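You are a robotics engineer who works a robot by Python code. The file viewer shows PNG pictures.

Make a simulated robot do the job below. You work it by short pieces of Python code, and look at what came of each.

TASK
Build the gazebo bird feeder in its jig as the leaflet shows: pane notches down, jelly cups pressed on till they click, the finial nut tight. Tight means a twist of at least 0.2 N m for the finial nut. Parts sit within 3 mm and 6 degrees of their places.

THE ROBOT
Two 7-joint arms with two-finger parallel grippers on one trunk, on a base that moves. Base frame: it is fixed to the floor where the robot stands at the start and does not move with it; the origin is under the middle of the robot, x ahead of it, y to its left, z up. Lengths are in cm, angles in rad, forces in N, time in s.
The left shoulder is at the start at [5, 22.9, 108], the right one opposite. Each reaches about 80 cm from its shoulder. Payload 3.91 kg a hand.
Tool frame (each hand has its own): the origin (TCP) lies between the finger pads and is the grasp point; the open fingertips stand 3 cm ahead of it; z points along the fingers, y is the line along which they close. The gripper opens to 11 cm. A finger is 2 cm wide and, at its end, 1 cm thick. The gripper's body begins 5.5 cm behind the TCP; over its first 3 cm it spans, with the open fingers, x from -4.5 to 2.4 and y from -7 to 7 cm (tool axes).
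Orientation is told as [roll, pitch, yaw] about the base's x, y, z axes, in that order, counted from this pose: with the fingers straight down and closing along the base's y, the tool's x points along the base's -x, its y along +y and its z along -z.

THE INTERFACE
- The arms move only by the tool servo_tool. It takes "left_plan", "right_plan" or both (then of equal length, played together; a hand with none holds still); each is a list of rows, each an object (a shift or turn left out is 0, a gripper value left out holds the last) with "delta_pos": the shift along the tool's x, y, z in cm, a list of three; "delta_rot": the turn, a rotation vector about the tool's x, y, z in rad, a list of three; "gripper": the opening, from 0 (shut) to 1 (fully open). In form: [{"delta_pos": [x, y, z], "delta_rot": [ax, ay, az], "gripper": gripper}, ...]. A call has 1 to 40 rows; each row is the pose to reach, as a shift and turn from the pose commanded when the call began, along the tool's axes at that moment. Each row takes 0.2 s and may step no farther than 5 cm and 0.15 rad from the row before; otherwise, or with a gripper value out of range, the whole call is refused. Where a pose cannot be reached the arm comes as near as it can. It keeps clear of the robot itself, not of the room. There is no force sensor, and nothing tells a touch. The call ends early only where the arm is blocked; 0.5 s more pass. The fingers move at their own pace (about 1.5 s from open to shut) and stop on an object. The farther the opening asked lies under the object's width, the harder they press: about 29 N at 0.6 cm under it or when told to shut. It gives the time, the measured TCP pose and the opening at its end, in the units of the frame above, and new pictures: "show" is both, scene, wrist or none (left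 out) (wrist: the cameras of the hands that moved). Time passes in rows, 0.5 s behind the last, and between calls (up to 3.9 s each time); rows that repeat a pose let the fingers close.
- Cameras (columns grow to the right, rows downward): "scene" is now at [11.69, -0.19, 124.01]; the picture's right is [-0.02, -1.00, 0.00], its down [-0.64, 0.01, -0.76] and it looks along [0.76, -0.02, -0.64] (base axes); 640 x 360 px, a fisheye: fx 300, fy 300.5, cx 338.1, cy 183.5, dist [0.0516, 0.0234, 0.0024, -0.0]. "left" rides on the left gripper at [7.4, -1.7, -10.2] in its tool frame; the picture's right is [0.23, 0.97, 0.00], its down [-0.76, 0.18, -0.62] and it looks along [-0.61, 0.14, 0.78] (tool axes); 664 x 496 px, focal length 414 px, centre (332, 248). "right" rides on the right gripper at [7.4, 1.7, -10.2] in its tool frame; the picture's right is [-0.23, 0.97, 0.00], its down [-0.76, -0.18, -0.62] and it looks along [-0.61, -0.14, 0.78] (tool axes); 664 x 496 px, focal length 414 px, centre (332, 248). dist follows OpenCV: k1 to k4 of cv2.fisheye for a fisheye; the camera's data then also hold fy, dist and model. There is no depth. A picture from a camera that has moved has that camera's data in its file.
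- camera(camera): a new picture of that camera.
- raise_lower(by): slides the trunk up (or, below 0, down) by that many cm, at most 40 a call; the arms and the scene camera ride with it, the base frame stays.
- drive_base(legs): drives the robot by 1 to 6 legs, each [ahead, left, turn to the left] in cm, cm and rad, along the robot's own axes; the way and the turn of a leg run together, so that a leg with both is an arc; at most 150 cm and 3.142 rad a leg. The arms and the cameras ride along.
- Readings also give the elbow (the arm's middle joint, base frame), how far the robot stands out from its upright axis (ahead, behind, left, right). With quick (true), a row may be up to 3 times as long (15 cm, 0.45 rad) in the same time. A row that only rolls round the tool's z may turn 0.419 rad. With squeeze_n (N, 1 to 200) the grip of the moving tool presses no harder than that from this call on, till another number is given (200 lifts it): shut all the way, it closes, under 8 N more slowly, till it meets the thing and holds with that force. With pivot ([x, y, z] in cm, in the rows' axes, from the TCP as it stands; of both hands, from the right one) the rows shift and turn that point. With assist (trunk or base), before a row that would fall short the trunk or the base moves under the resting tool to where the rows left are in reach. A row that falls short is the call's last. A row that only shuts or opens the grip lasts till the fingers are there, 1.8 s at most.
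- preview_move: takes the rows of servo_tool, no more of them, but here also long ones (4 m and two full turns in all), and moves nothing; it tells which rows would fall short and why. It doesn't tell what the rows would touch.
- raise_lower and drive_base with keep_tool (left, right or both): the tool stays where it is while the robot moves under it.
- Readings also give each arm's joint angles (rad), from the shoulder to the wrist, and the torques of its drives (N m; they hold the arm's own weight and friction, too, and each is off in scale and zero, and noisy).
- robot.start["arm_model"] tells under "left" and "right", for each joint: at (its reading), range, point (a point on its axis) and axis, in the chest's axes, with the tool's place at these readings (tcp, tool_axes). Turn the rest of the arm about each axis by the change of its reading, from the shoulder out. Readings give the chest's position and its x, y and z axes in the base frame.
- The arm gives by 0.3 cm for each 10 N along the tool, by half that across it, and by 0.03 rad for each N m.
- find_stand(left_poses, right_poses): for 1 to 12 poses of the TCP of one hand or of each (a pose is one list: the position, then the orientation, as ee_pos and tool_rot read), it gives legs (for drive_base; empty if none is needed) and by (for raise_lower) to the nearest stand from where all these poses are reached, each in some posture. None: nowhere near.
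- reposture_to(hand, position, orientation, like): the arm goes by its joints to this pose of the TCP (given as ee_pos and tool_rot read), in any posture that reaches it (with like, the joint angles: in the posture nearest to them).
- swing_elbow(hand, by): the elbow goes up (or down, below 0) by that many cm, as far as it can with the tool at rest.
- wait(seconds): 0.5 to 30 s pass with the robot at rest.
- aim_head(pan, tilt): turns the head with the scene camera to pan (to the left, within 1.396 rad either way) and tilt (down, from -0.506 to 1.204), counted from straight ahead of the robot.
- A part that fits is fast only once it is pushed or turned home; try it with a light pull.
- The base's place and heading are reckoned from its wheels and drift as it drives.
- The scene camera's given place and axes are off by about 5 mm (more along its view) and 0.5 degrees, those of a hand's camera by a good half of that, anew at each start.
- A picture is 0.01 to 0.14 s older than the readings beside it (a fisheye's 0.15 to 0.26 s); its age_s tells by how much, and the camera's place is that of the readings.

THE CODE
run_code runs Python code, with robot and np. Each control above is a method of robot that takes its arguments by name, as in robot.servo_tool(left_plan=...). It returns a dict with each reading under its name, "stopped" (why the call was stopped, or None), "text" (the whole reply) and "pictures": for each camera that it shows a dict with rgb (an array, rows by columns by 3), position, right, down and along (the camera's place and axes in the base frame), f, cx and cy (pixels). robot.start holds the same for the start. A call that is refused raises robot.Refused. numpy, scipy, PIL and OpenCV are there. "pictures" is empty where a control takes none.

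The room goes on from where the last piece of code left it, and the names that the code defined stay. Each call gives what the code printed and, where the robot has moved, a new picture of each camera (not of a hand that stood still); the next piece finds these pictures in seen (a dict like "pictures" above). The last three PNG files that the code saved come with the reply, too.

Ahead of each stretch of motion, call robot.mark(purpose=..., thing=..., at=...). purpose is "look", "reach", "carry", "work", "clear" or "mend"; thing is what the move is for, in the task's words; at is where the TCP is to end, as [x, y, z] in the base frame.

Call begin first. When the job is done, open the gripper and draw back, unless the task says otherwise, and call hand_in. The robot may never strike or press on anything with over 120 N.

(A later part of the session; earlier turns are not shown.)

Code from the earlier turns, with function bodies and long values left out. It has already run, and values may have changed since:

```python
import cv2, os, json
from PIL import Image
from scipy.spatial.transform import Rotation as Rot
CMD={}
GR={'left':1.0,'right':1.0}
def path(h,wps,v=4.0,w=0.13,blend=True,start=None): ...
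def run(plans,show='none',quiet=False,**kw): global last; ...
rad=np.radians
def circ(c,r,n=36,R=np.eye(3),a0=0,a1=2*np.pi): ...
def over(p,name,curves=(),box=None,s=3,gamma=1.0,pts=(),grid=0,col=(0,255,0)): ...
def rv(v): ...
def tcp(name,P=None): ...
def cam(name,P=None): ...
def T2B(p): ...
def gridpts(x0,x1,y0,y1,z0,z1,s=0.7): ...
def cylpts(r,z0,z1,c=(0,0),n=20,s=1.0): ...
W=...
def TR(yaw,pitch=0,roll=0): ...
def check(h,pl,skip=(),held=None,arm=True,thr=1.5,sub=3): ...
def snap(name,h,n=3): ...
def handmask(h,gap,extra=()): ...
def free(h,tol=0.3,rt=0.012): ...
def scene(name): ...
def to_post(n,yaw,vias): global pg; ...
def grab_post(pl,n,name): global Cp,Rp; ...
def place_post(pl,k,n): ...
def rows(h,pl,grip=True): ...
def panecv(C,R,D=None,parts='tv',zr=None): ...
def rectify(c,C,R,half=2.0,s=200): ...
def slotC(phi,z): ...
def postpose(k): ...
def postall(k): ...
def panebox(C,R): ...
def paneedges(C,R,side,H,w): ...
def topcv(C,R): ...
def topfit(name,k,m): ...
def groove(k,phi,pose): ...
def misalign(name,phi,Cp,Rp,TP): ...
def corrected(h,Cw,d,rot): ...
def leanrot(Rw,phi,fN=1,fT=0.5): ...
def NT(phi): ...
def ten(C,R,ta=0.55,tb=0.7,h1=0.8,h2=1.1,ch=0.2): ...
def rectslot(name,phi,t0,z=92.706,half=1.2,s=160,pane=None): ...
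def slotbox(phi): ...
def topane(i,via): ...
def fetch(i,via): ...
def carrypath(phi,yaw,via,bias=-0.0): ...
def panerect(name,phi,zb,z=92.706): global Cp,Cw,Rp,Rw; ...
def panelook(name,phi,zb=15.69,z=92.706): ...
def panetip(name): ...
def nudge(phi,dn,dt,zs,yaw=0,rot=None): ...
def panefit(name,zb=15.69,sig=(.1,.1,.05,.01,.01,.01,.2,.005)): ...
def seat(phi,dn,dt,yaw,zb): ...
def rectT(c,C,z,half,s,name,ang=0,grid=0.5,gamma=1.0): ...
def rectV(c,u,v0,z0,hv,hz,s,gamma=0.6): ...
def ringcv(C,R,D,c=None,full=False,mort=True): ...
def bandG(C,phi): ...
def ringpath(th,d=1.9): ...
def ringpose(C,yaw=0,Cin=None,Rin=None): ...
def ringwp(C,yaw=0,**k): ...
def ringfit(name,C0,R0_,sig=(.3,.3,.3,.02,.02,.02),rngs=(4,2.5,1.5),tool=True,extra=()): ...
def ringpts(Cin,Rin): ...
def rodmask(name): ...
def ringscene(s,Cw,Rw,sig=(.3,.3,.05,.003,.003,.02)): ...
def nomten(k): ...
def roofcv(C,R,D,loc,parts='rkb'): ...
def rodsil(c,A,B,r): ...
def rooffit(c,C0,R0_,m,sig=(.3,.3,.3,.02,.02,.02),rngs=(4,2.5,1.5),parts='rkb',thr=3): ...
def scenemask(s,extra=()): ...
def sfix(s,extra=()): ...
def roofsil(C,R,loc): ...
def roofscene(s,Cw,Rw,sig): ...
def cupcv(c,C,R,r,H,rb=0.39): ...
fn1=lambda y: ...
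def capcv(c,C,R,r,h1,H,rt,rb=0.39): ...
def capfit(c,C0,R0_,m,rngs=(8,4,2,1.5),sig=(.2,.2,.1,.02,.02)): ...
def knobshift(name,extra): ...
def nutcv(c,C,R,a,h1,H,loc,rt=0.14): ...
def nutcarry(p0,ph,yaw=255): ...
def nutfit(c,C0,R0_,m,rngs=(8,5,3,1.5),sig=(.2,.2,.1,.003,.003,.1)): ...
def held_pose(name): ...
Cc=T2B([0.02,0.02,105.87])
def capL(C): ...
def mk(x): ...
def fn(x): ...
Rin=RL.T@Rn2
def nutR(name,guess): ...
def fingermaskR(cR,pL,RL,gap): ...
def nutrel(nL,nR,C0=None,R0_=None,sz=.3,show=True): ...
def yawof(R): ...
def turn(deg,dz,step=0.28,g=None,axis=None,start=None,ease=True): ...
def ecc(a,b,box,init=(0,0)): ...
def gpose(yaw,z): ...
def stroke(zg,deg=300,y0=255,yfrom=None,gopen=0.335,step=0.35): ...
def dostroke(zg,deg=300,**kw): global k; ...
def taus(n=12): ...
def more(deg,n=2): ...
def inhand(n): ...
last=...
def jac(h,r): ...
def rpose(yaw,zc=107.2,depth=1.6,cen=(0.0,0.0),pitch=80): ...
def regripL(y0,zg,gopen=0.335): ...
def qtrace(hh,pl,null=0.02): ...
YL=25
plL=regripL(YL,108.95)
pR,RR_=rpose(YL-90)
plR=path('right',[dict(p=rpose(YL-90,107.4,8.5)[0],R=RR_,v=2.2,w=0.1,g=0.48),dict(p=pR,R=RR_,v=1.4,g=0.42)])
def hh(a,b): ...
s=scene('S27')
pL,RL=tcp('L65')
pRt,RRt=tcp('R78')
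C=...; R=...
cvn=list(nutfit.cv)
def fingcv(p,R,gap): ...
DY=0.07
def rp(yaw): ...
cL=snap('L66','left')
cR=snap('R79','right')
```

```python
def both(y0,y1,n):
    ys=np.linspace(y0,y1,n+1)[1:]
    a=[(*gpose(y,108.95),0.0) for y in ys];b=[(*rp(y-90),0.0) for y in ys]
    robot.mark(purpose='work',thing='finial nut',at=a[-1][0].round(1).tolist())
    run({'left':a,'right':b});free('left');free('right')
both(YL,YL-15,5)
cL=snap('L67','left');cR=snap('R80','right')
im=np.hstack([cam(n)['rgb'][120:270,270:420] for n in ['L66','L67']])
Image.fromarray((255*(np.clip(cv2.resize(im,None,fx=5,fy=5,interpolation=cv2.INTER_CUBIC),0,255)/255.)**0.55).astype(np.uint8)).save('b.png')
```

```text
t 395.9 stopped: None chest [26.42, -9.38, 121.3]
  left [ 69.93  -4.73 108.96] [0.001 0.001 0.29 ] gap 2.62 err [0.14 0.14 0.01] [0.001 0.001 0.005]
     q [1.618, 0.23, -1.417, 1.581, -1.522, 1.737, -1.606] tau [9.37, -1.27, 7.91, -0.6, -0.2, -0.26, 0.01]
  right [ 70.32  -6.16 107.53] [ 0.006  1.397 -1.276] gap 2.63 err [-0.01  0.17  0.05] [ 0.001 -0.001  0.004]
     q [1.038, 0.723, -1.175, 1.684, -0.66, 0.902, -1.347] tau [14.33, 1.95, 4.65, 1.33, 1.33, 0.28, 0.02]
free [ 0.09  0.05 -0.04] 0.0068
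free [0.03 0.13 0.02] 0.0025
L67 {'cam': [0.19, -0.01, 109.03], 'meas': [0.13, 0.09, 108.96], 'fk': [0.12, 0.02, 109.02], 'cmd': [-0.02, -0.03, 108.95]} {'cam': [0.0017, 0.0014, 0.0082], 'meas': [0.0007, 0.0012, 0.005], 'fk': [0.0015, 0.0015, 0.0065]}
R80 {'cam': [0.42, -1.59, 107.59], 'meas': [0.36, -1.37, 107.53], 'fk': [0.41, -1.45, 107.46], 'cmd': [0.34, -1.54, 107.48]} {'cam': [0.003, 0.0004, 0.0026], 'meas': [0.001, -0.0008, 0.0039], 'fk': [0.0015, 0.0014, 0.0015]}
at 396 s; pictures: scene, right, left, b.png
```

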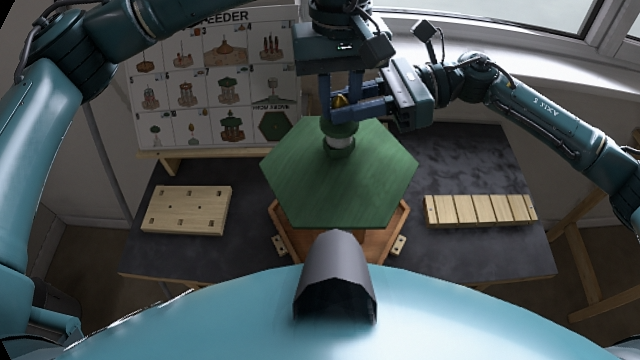

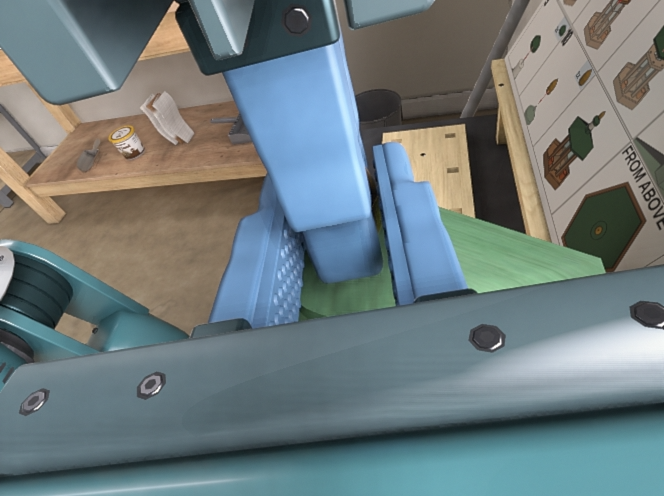

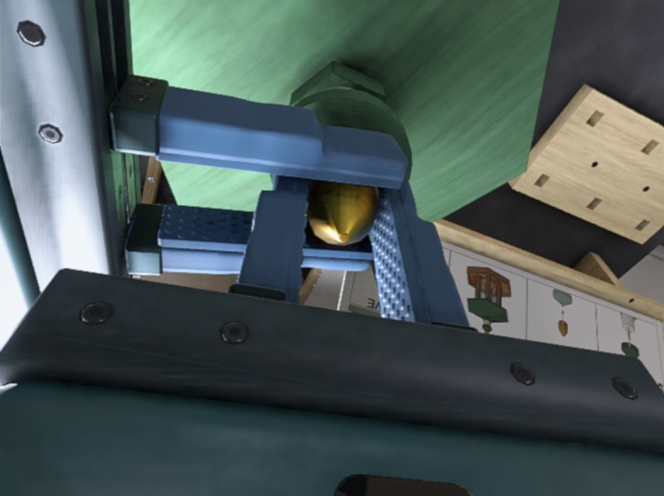

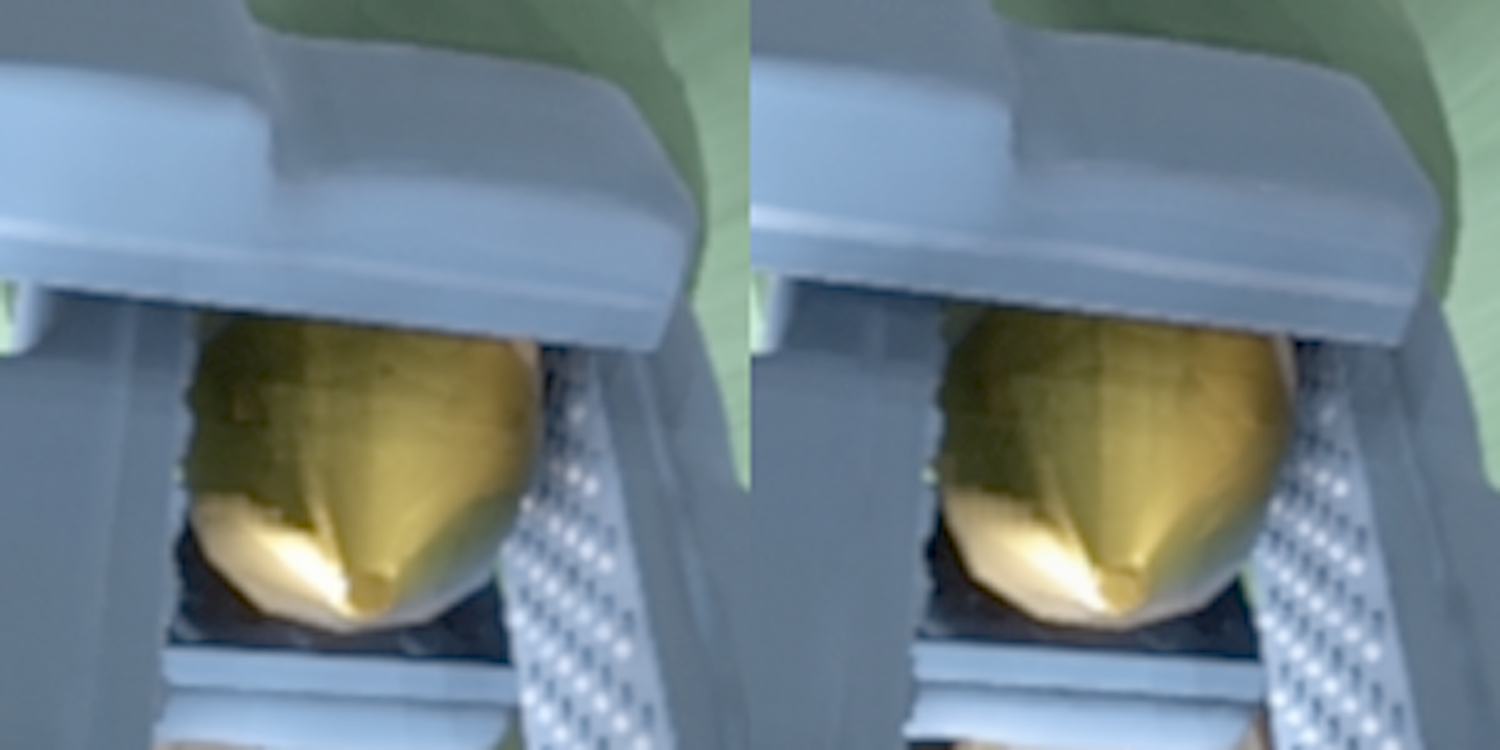

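```python
p0,R0=CMD['right'];pk=T2B([0,-19,110.6]);Rk=TR(-90,80)
robot.mark(purpose='clear',thing='finial nut',at=pk.round(1).tolist())
run({'right':[(p0,R0,0.48)]},squeeze_n=200)
pl=path('right',[dict(p=p0+R0@[0,0,-6.5],v=1.8,g=0.54),dict(p=pk,R=Rk,v=3.0,g=0.6)])
hh([(*CMD['left'],0.0)]*4,pl[:4]);check('right',pl,thr=1.0)
run({'right':pl})
tauA=np.array(last['left_joint torques'])
inhand('L68');snap('R81','right')
p0,R0=CMD['left']
robot.mark(purpose='work',thing='finial nut',at=(p0+[0,0,0.22]).round(1).tolist())
run({'left':[(p0+[0,0,0.22],R0,0.0)]});free('left')
J=jac('left',last);dt=np.array(last['left_joint torques'])-tauA
print('F',np.linalg.lstsq(J[:3].T,dt,rcond=None)[0].round(1))
snap('R82','right')
print('nut',ecc('R81','R82',(325,28,345,60)),'cap',ecc('R81','R82',(305,100,392,140)))
over(cam('R82'),'b.png',[],box=(280,0,420,190),s=5,gamma=0.6)
```

```text
t 396.6 stopped: None chest [26.4, -9.43, 121.3]
  right [ 70.38  -6.45 107.51] [ 0.006  1.397 -1.278] gap 5.31 err [ 0.05 -0.12  0.03] [ 0.001 -0.001  0.002]
     q [1.038, 0.724, -1.175, 1.684, -0.66, 0.904, -1.349] tau [14.0, 0.84, 4.47, 0.47, 1.04, -0.19, -0.05]
0 10 0.0 [(('fing', 'fing'), 1.63), (('body', 'body'), 3.98), (('body', 'cam'), 4.26)]
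1 10 0.0 [(('fing', 'fing'), 1.71), (('body', 'body'), 4.8), (('body', 'fing'), 5.21)]
2 10 0.0 [(('fing', 'fing'), 1.8), (('body', 'fing'), 5.21), (('body', 'body'), 5.99)]
3 10 0.0 [(('fing', 'fing'), 2.29), (('body', 'fing'), 5.22), (('bump', 'fing'), 6.6)]
right 9 rows; near: [(('fing', 'capset2'), (0.91, 0))] joint margin 0.76 [ 0.91  1.18 -0.98  1.76 -0.45  1.07 -1.46]
t 399.3 stopped: None chest [26.32, -9.5, 121.07]
  right [ 71.72 -23.67 110.71] [ 0.016  1.394 -1.447] gap 6.56 err [-0.19  0.05  0.11] [-0.002 -0.003 -0.002]
     q [0.937, 1.187, -1.009, 1.766, -0.433, 1.059, -1.464] tau [10.82, 3.17, 4.37, 0.01, 1.2, -0.06, -0.03]
L68 {'cam': [0.22, -0.0, 109.01], 'meas': [0.14, 0.09, 108.96], 'fk': [0.04, -0.03, 108.99], 'cmd': [-0.02, -0.03, 108.95]} {'cam': [0.0006, -0.0002, 0.0021], 'meas': [-0.0006, 0.0019, 0.002], 'fk': [-0.0001, 0.0018, 0.0015]}
efit n 51 inl 0.82 med 0.27
nut [-0.001 -0.032 -0.003 -0.    -0.052  0.041] [0.011 0.02  0.02  0.002 0.01  0.034]
L68 [-0.04   0.02   3.053] twist in hand [-0.    -0.052  0.041]
a.png box (280, 135) s 6
R81 {'cam': [-0.13, -18.98, 110.68], 'meas': [-0.18, -18.93, 110.71], 'fk': [-0.14, -18.96, 110.6], 'cmd': [0.0, -19.0, 110.6]} {'cam': [-0.0013, -0.0011, -0.004], 'meas': [-0.0019, -0.003, -0.0024], 'fk': [-0.0009, -0.0028, -0.005]}
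t 399.6 stopped: None chest [26.34, -9.5, 121.06]
  left [ 69.94  -4.73 108.96] [0.    0.002 0.287] gap 2.62 err [ 0.15  0.14 -0.21] [-0.001  0.002  0.002]
     q [1.621, 0.232, -1.415, 1.581, -1.518, 1.738, -1.613] tau [10.62, -1.01, 9.69, -0.69, -0.07, 0.0, 0.25]
free [ 0.06  0.01 -0.29] 0.002
F [-0.4  1.1  4.5]
R82 {'cam': [-0.1, -18.99, 110.66], 'meas': [-0.16, -18.93, 110.69], 'fk': [-0.13, -18.96, 110.58], 'cmd': [0.0, -19.0, 110.6]} {'cam': [-0.0013, -0.0007, -0.0039], 'meas': [-0.002, -0.0027, -0.0024], 'fk': [-0.0009, -0.0025, -0.005]}
nut (array([-0.29, -0.4 ]), 0.995) cap (array([-0.21, -0.26]), 0.999)
b.png box (280, 0) s 5
at 400 s; pictures: scene, right, a.png, b.png
```

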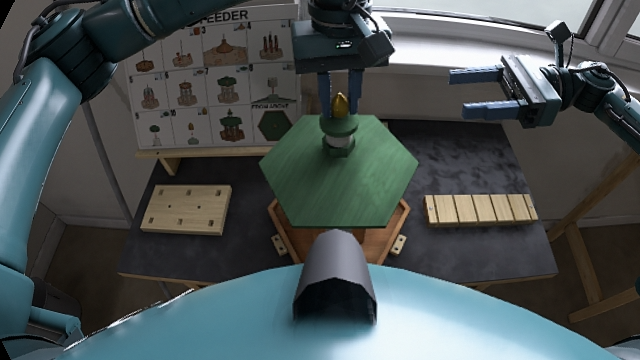

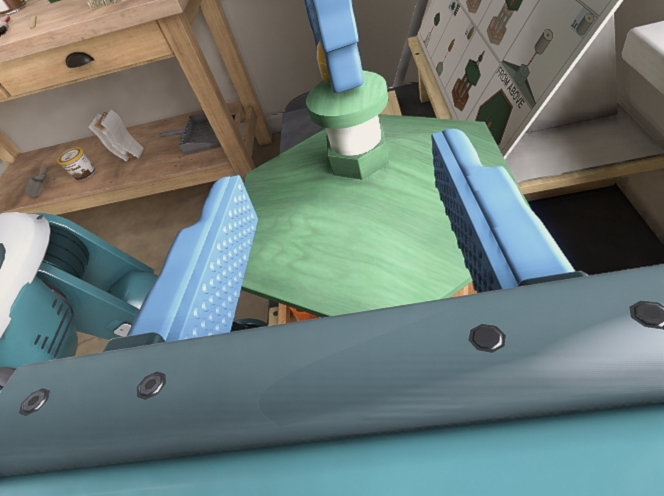

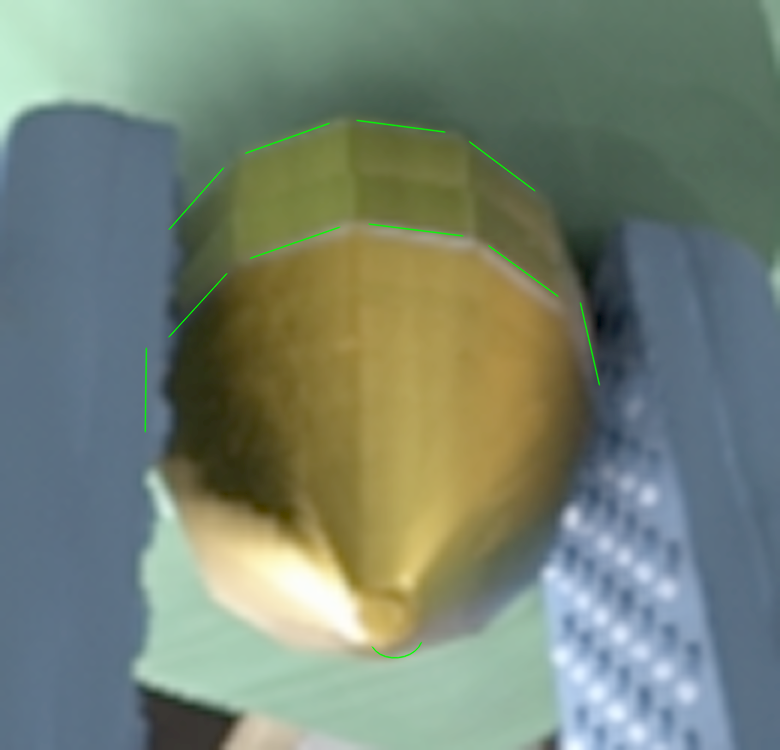

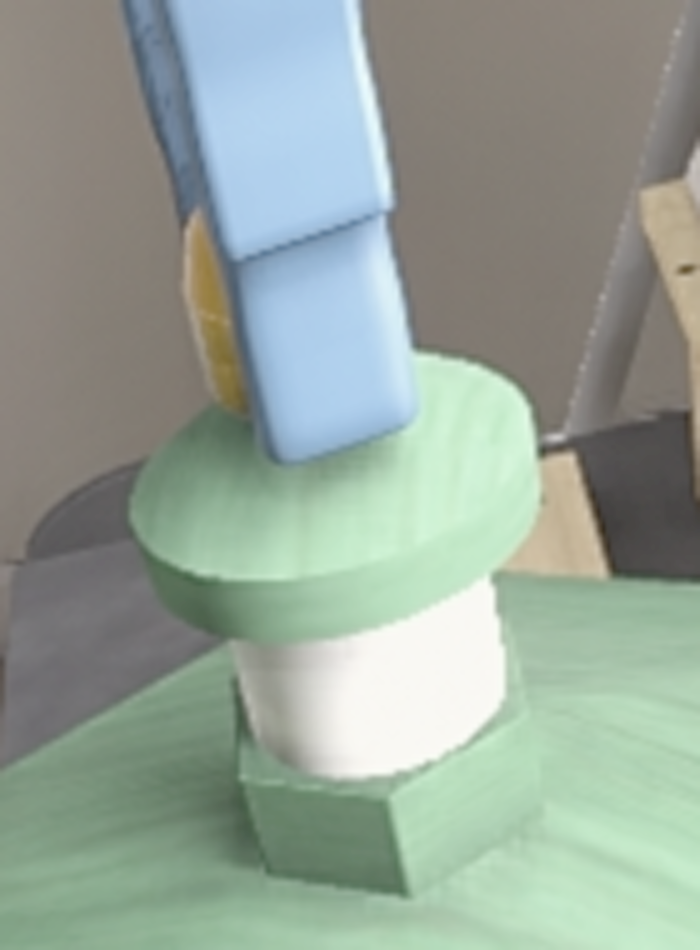

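```python
res={}
for n,z,t0 in [('L61',3.05,0.198),('L65',2.85,0.364),('L68',2.85,0.55)]:
    c=cam(n);p_,R_=tcp(n)
    C,R=nutfit(c,p_+R_@np.array([0.0,0.03,z]),R_@Rin@rv([0,0,t0]),handmask('left',2.62,[]),(4,3,1.5),(.2,.2,.1,.0005,.0005,.3))
    yaw=np.arctan2(R[1,0],R[0,0]);extra=[cylpts(1.4,0.0,3.2)]
    if n=='L65':
        pr_,Rr_=tcp('R78');extra+= [(gridpts(-1.3,1.3,-4.3,4.3,-6,3.2)@Rr_.T+pr_-p_)@R_]
    x=knobshift(n,extra)
    res[n]=(np.degrees(yaw)%30,np.degrees(x[3]),((C-p_)@R_).round(2))
print(res)
over(cam('L68'),'a.png',nutfit.cv,box=(280,135,410,260),s=6,gamma=0.6)
```

```text
efit n 53 inl 0.98 med 0.10
nut [ 0.046 -0.032 -0.048  0.    -0.     0.   ] [0.029 0.017 0.063 0.    0.    0.022]
efit n 316 inl 0.85 med 0.21
roof seen at [ 0.128  0.059  0.021 -0.001]
efit n 54 inl 0.94 med 0.39
nut [-0.021 -0.024  0.05  -0.    -0.     0.016] [0.024 0.036 0.072 0.001 0.001 0.035]
efit n 129 inl 0.99 med 0.09
roof seen at [ 0.115 -0.055  0.184  0.007]
efit n 53 inl 0.81 med 0.19
nut [-0.059 -0.019  0.07  -0.    -0.     0.028] [0.023 0.019 0.05  0.001 0.    0.027]
efit n 325 inl 0.90 med 0.15
roof seen at [ 0.108  0.03  -0.045  0.003]
{'L61': (np.float64(24.025713776730555), np.float64(-0.047517084946054666), array([-0.05,  0.04,  3.1 ])), 'L65': (np.float64(24.617719991048745), np.float64(0.3893410283527713), array([0.03, 0.02, 2.8 ])), 'L68': (np.float64(20.80429822287418), np.float64(0.1710874036836321), array([0.06, 0.03, 2.78]))}
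a.png box (280, 135) s 6
at 400 s; pictures: a.png
```

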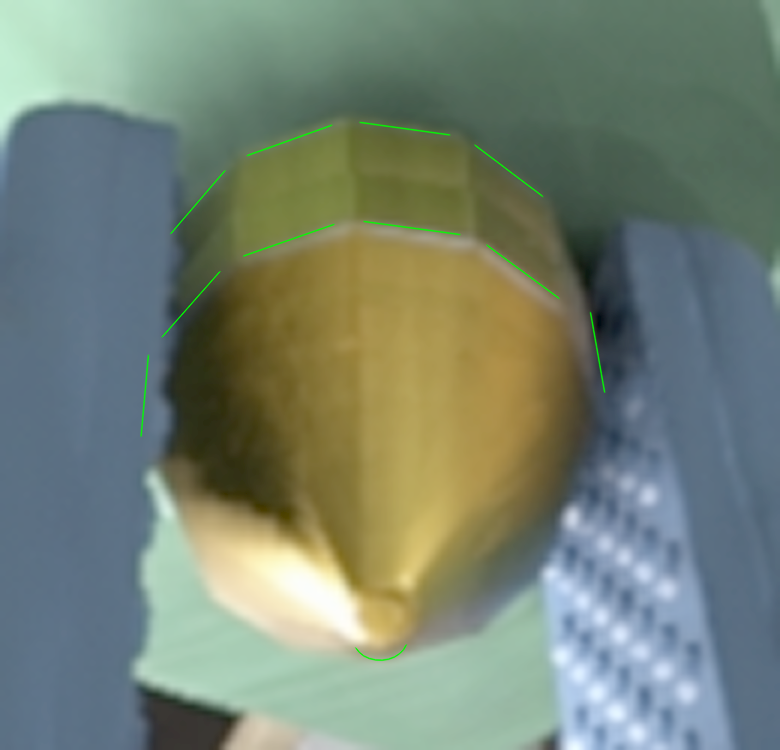

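```python
p0,R0=CMD['left'];p1=p0-[0,0,0.22]
pe=T2B([-13,27,112])
robot.mark(purpose='clear',thing='finial nut',at=pe.round(1).tolist())
run({'left':[(p1,R0,0.0),(p1,R0,0.45)]},quiet=True)
pl=path('left',[dict(p=p1+[0,0,5.5],v=1.8,g=0.6),dict(p=T2B([-4,8,116]),R=TR(-12),v=3.0,g=0.8),dict(p=pe,R=TR(-55),v=3.5,g=1.0)])
W['nutset']=('c',0,0,1.4,105.8,109.5)
pr=T2B([-2,-25,110.6])
plR=path('right',[dict(p=pr,R=TR(-95,76),v=1.0,g=1.0)])
check('left',pl,thr=2.5);check('right',plR,thr=2.5)
print(robot.preview_move(left_plan=rows('left',pl))['text'])
print(last['left_finger_gap'])
snap('R83','right')
```

```text
row 13 ik err 0.32 [ 1.87  1.27 -1.49  2.32 -1.26  1.77 -3.  ]
left 14 rows; near: [(('fing', 'capset2'), (0.98, 0)), (('fing', 'nutset'), (1.3, 0)), (('fing', 'capset'), (1.53, 0)), (('fing', 'rod'), (2.4, 0))] joint margin 0.00 [ 1.87  1.27 -1.49  2.32 -1.26  1.77 -3.  ]
right 8 rows; near: [] joint margin 0.71 [ 0.88  1.38 -0.97  1.8  -0.38  1.1  -1.51]
every row is in reach
4.9
R83 {'cam': [-0.1, -18.99, 110.66], 'meas': [-0.15, -18.92, 110.69], 'fk': [-0.16, -18.92, 110.59], 'cmd': [0.0, -19.0, 110.6]} {'cam': [-0.001, -0.0011, -0.0036], 'meas': [-0.0019, -0.0032, -0.0014], 'fk': [-0.0, -0.0022, -0.0024]}
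at 401 s; pictures: scene, left
```

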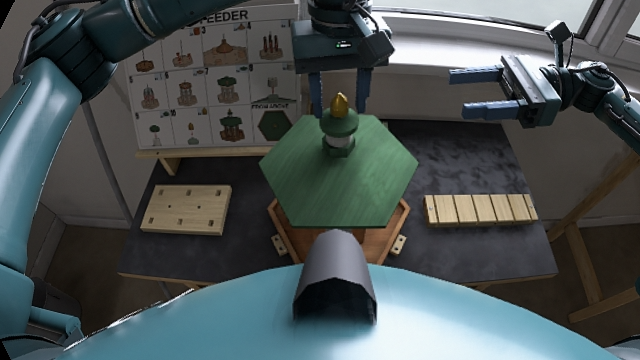

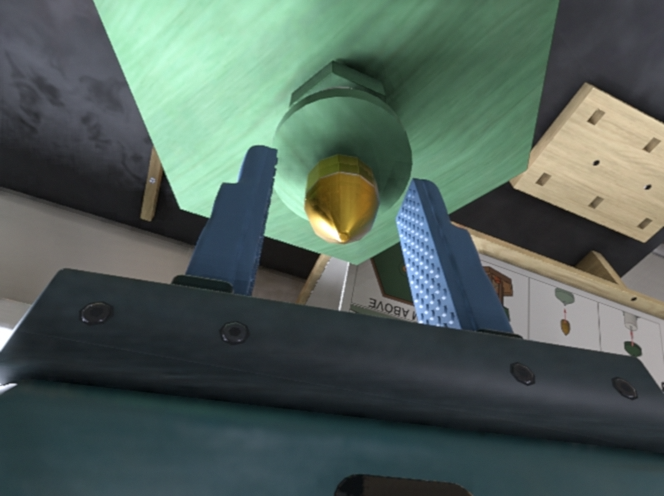

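```python
pe=T2B([-12,26,111])
pl=path('left',[dict(p=p1+[0,0,5.5],v=1.8,g=0.6),dict(p=T2B([-4,8,116]),R=TR(-5),v=3.0,g=0.8),dict(p=pe,R=TR(-35),v=3.5,g=1.0)])
check('left',pl,thr=2.5)
robot.mark(purpose='clear',thing='finial nut',at=pe.round(1).tolist())
run({'left':pl})
cL=snap('L69','left');cR=snap('R84','right');s=scene('S28')
ims=[cam(n)['rgb'][10:110,305:385] for n in ['R75','R84']]
im=cv2.resize(np.hstack(ims),None,fx=8,fy=8,interpolation=cv2.INTER_CUBIC);im=(255*(np.clip(im,0,255)/255.)**0.8).astype(np.uint8)
Image.fromarray(im).save('a.png')
over(cL,'b.png',[],s=2,gamma=0.6)
over(s,'c.png',[],box=(230,70,450,290),s=4.5,gamma=0.55)
```

```text
left 13 rows; near: [(('fing', 'capset2'), (1.0, 0)), (('fing', 'nutset'), (1.32, 0)), (('fing', 'capset'), (1.55, 0)), (('fing', 'rod'), (2.42, 0))] joint margin 0.21 [ 1.88  1.22 -1.56  2.31 -1.29  1.72 -2.65]
t 403.6 stopped: None chest [26.38, -9.6, 121.25]
  left [ 55.23  19.71 111.13] [-0.002 -0.005 -0.499] gap 11.02 err [0.21 0.02 0.13] [-0.004 -0.003  0.001]
     q [1.667, 1.211, -1.323, 2.304, -1.318, 1.791, -2.63] tau [5.13, -2.49, 6.01, -1.88, -0.11, 0.18, 0.34]
L69 {'cam': [-11.82, 26.07, 111.23], 'meas': [-11.79, 26.0, 111.13], 'fk': [-11.8, 25.88, 111.16], 'cmd': [-12.0, 26.0, 111.0]} {'cam': [-0.003, -0.0031, 0.0009], 'meas': [-0.0042, -0.0034, 0.0014], 'fk': [-0.0026, -0.0053, 0.0006]}
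R84 {'cam': [-0.1, -19.0, 110.65], 'meas': [-0.15, -18.93, 110.68], 'fk': [-0.11, -19.01, 110.62], 'cmd': [0.0, -19.0, 110.6]} {'cam': [-0.001, -0.0008, -0.0037], 'meas': [-0.0019, -0.003, -0.0024], 'fk': [-0.0003, -0.0026, -0.0033]}
b.png box (0, 0) s 2
c.png box (230, 70) s 4.5
at 404 s; pictures: scene, left, a.png, b.png, c.png
```

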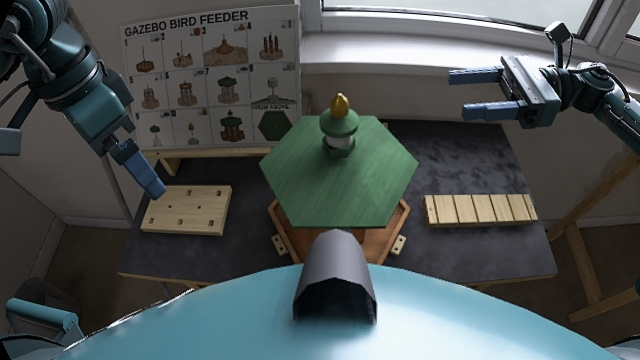

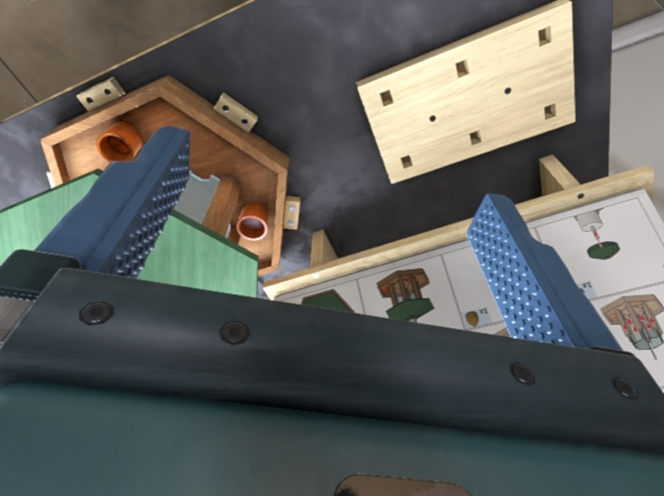

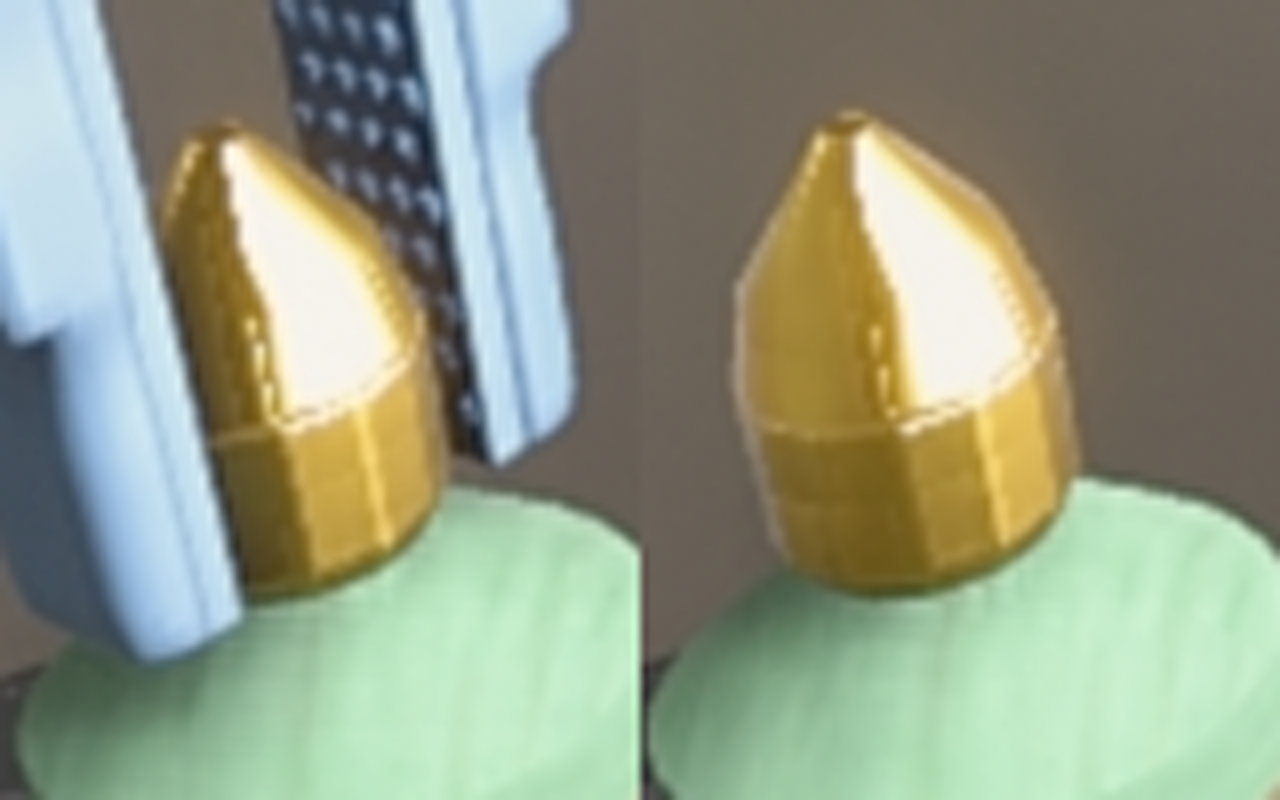

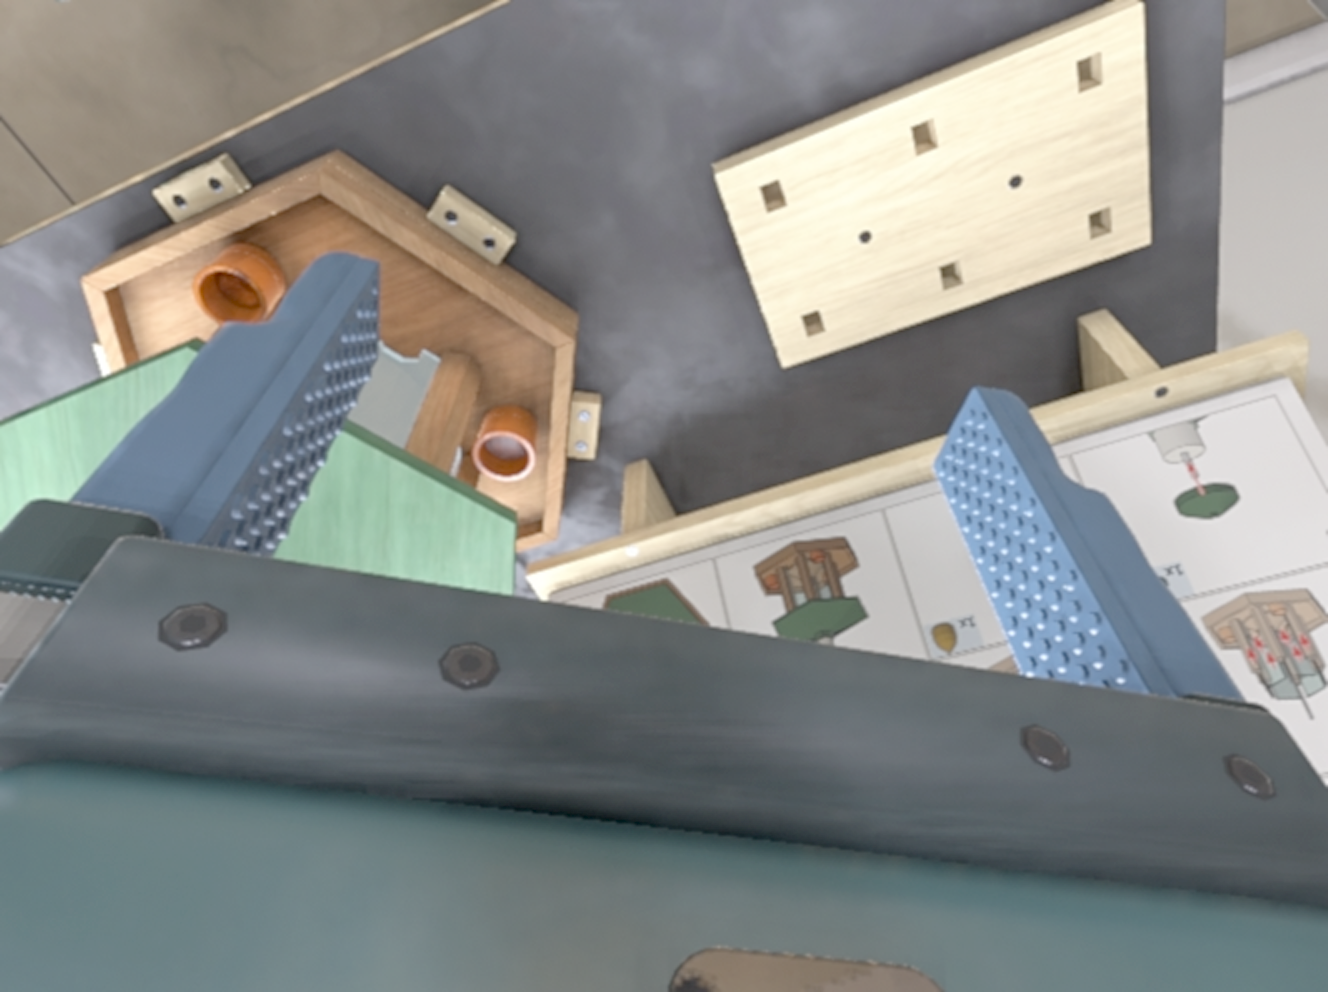

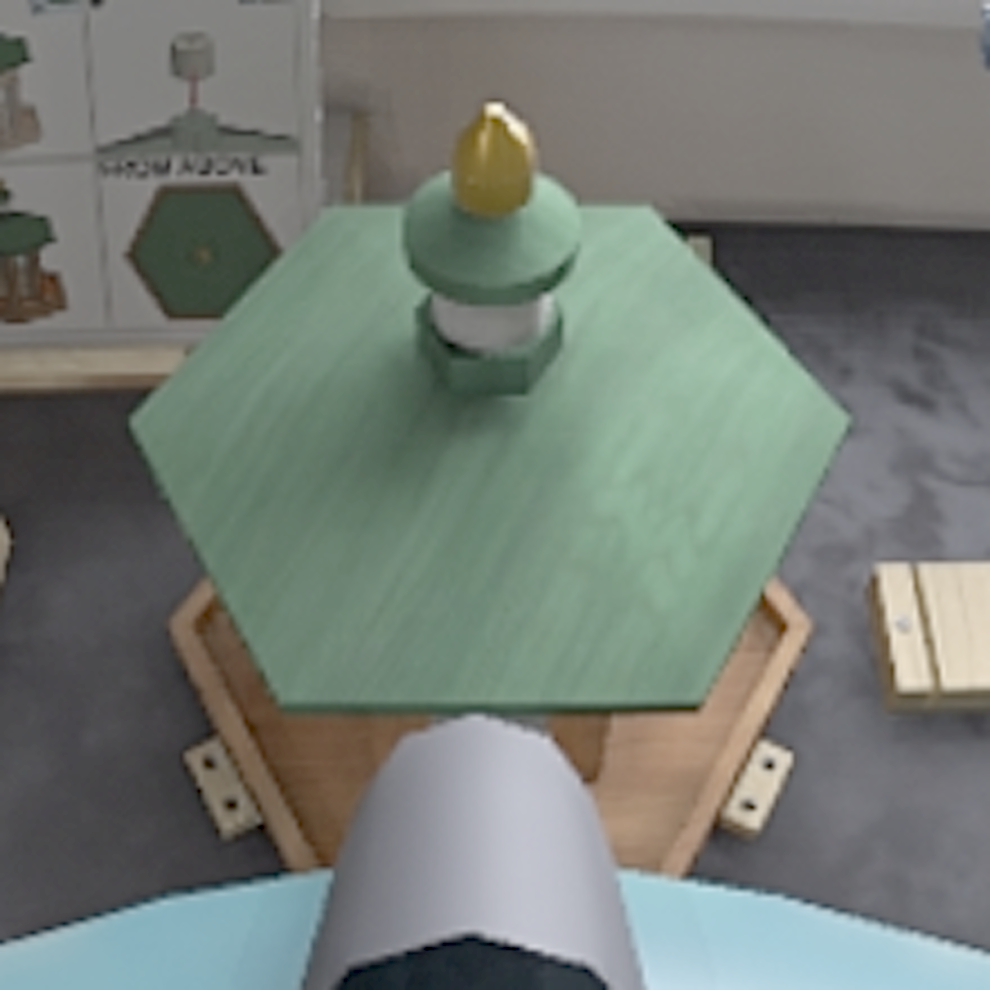

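Request:
hand_in()

```text
Handed in.
```

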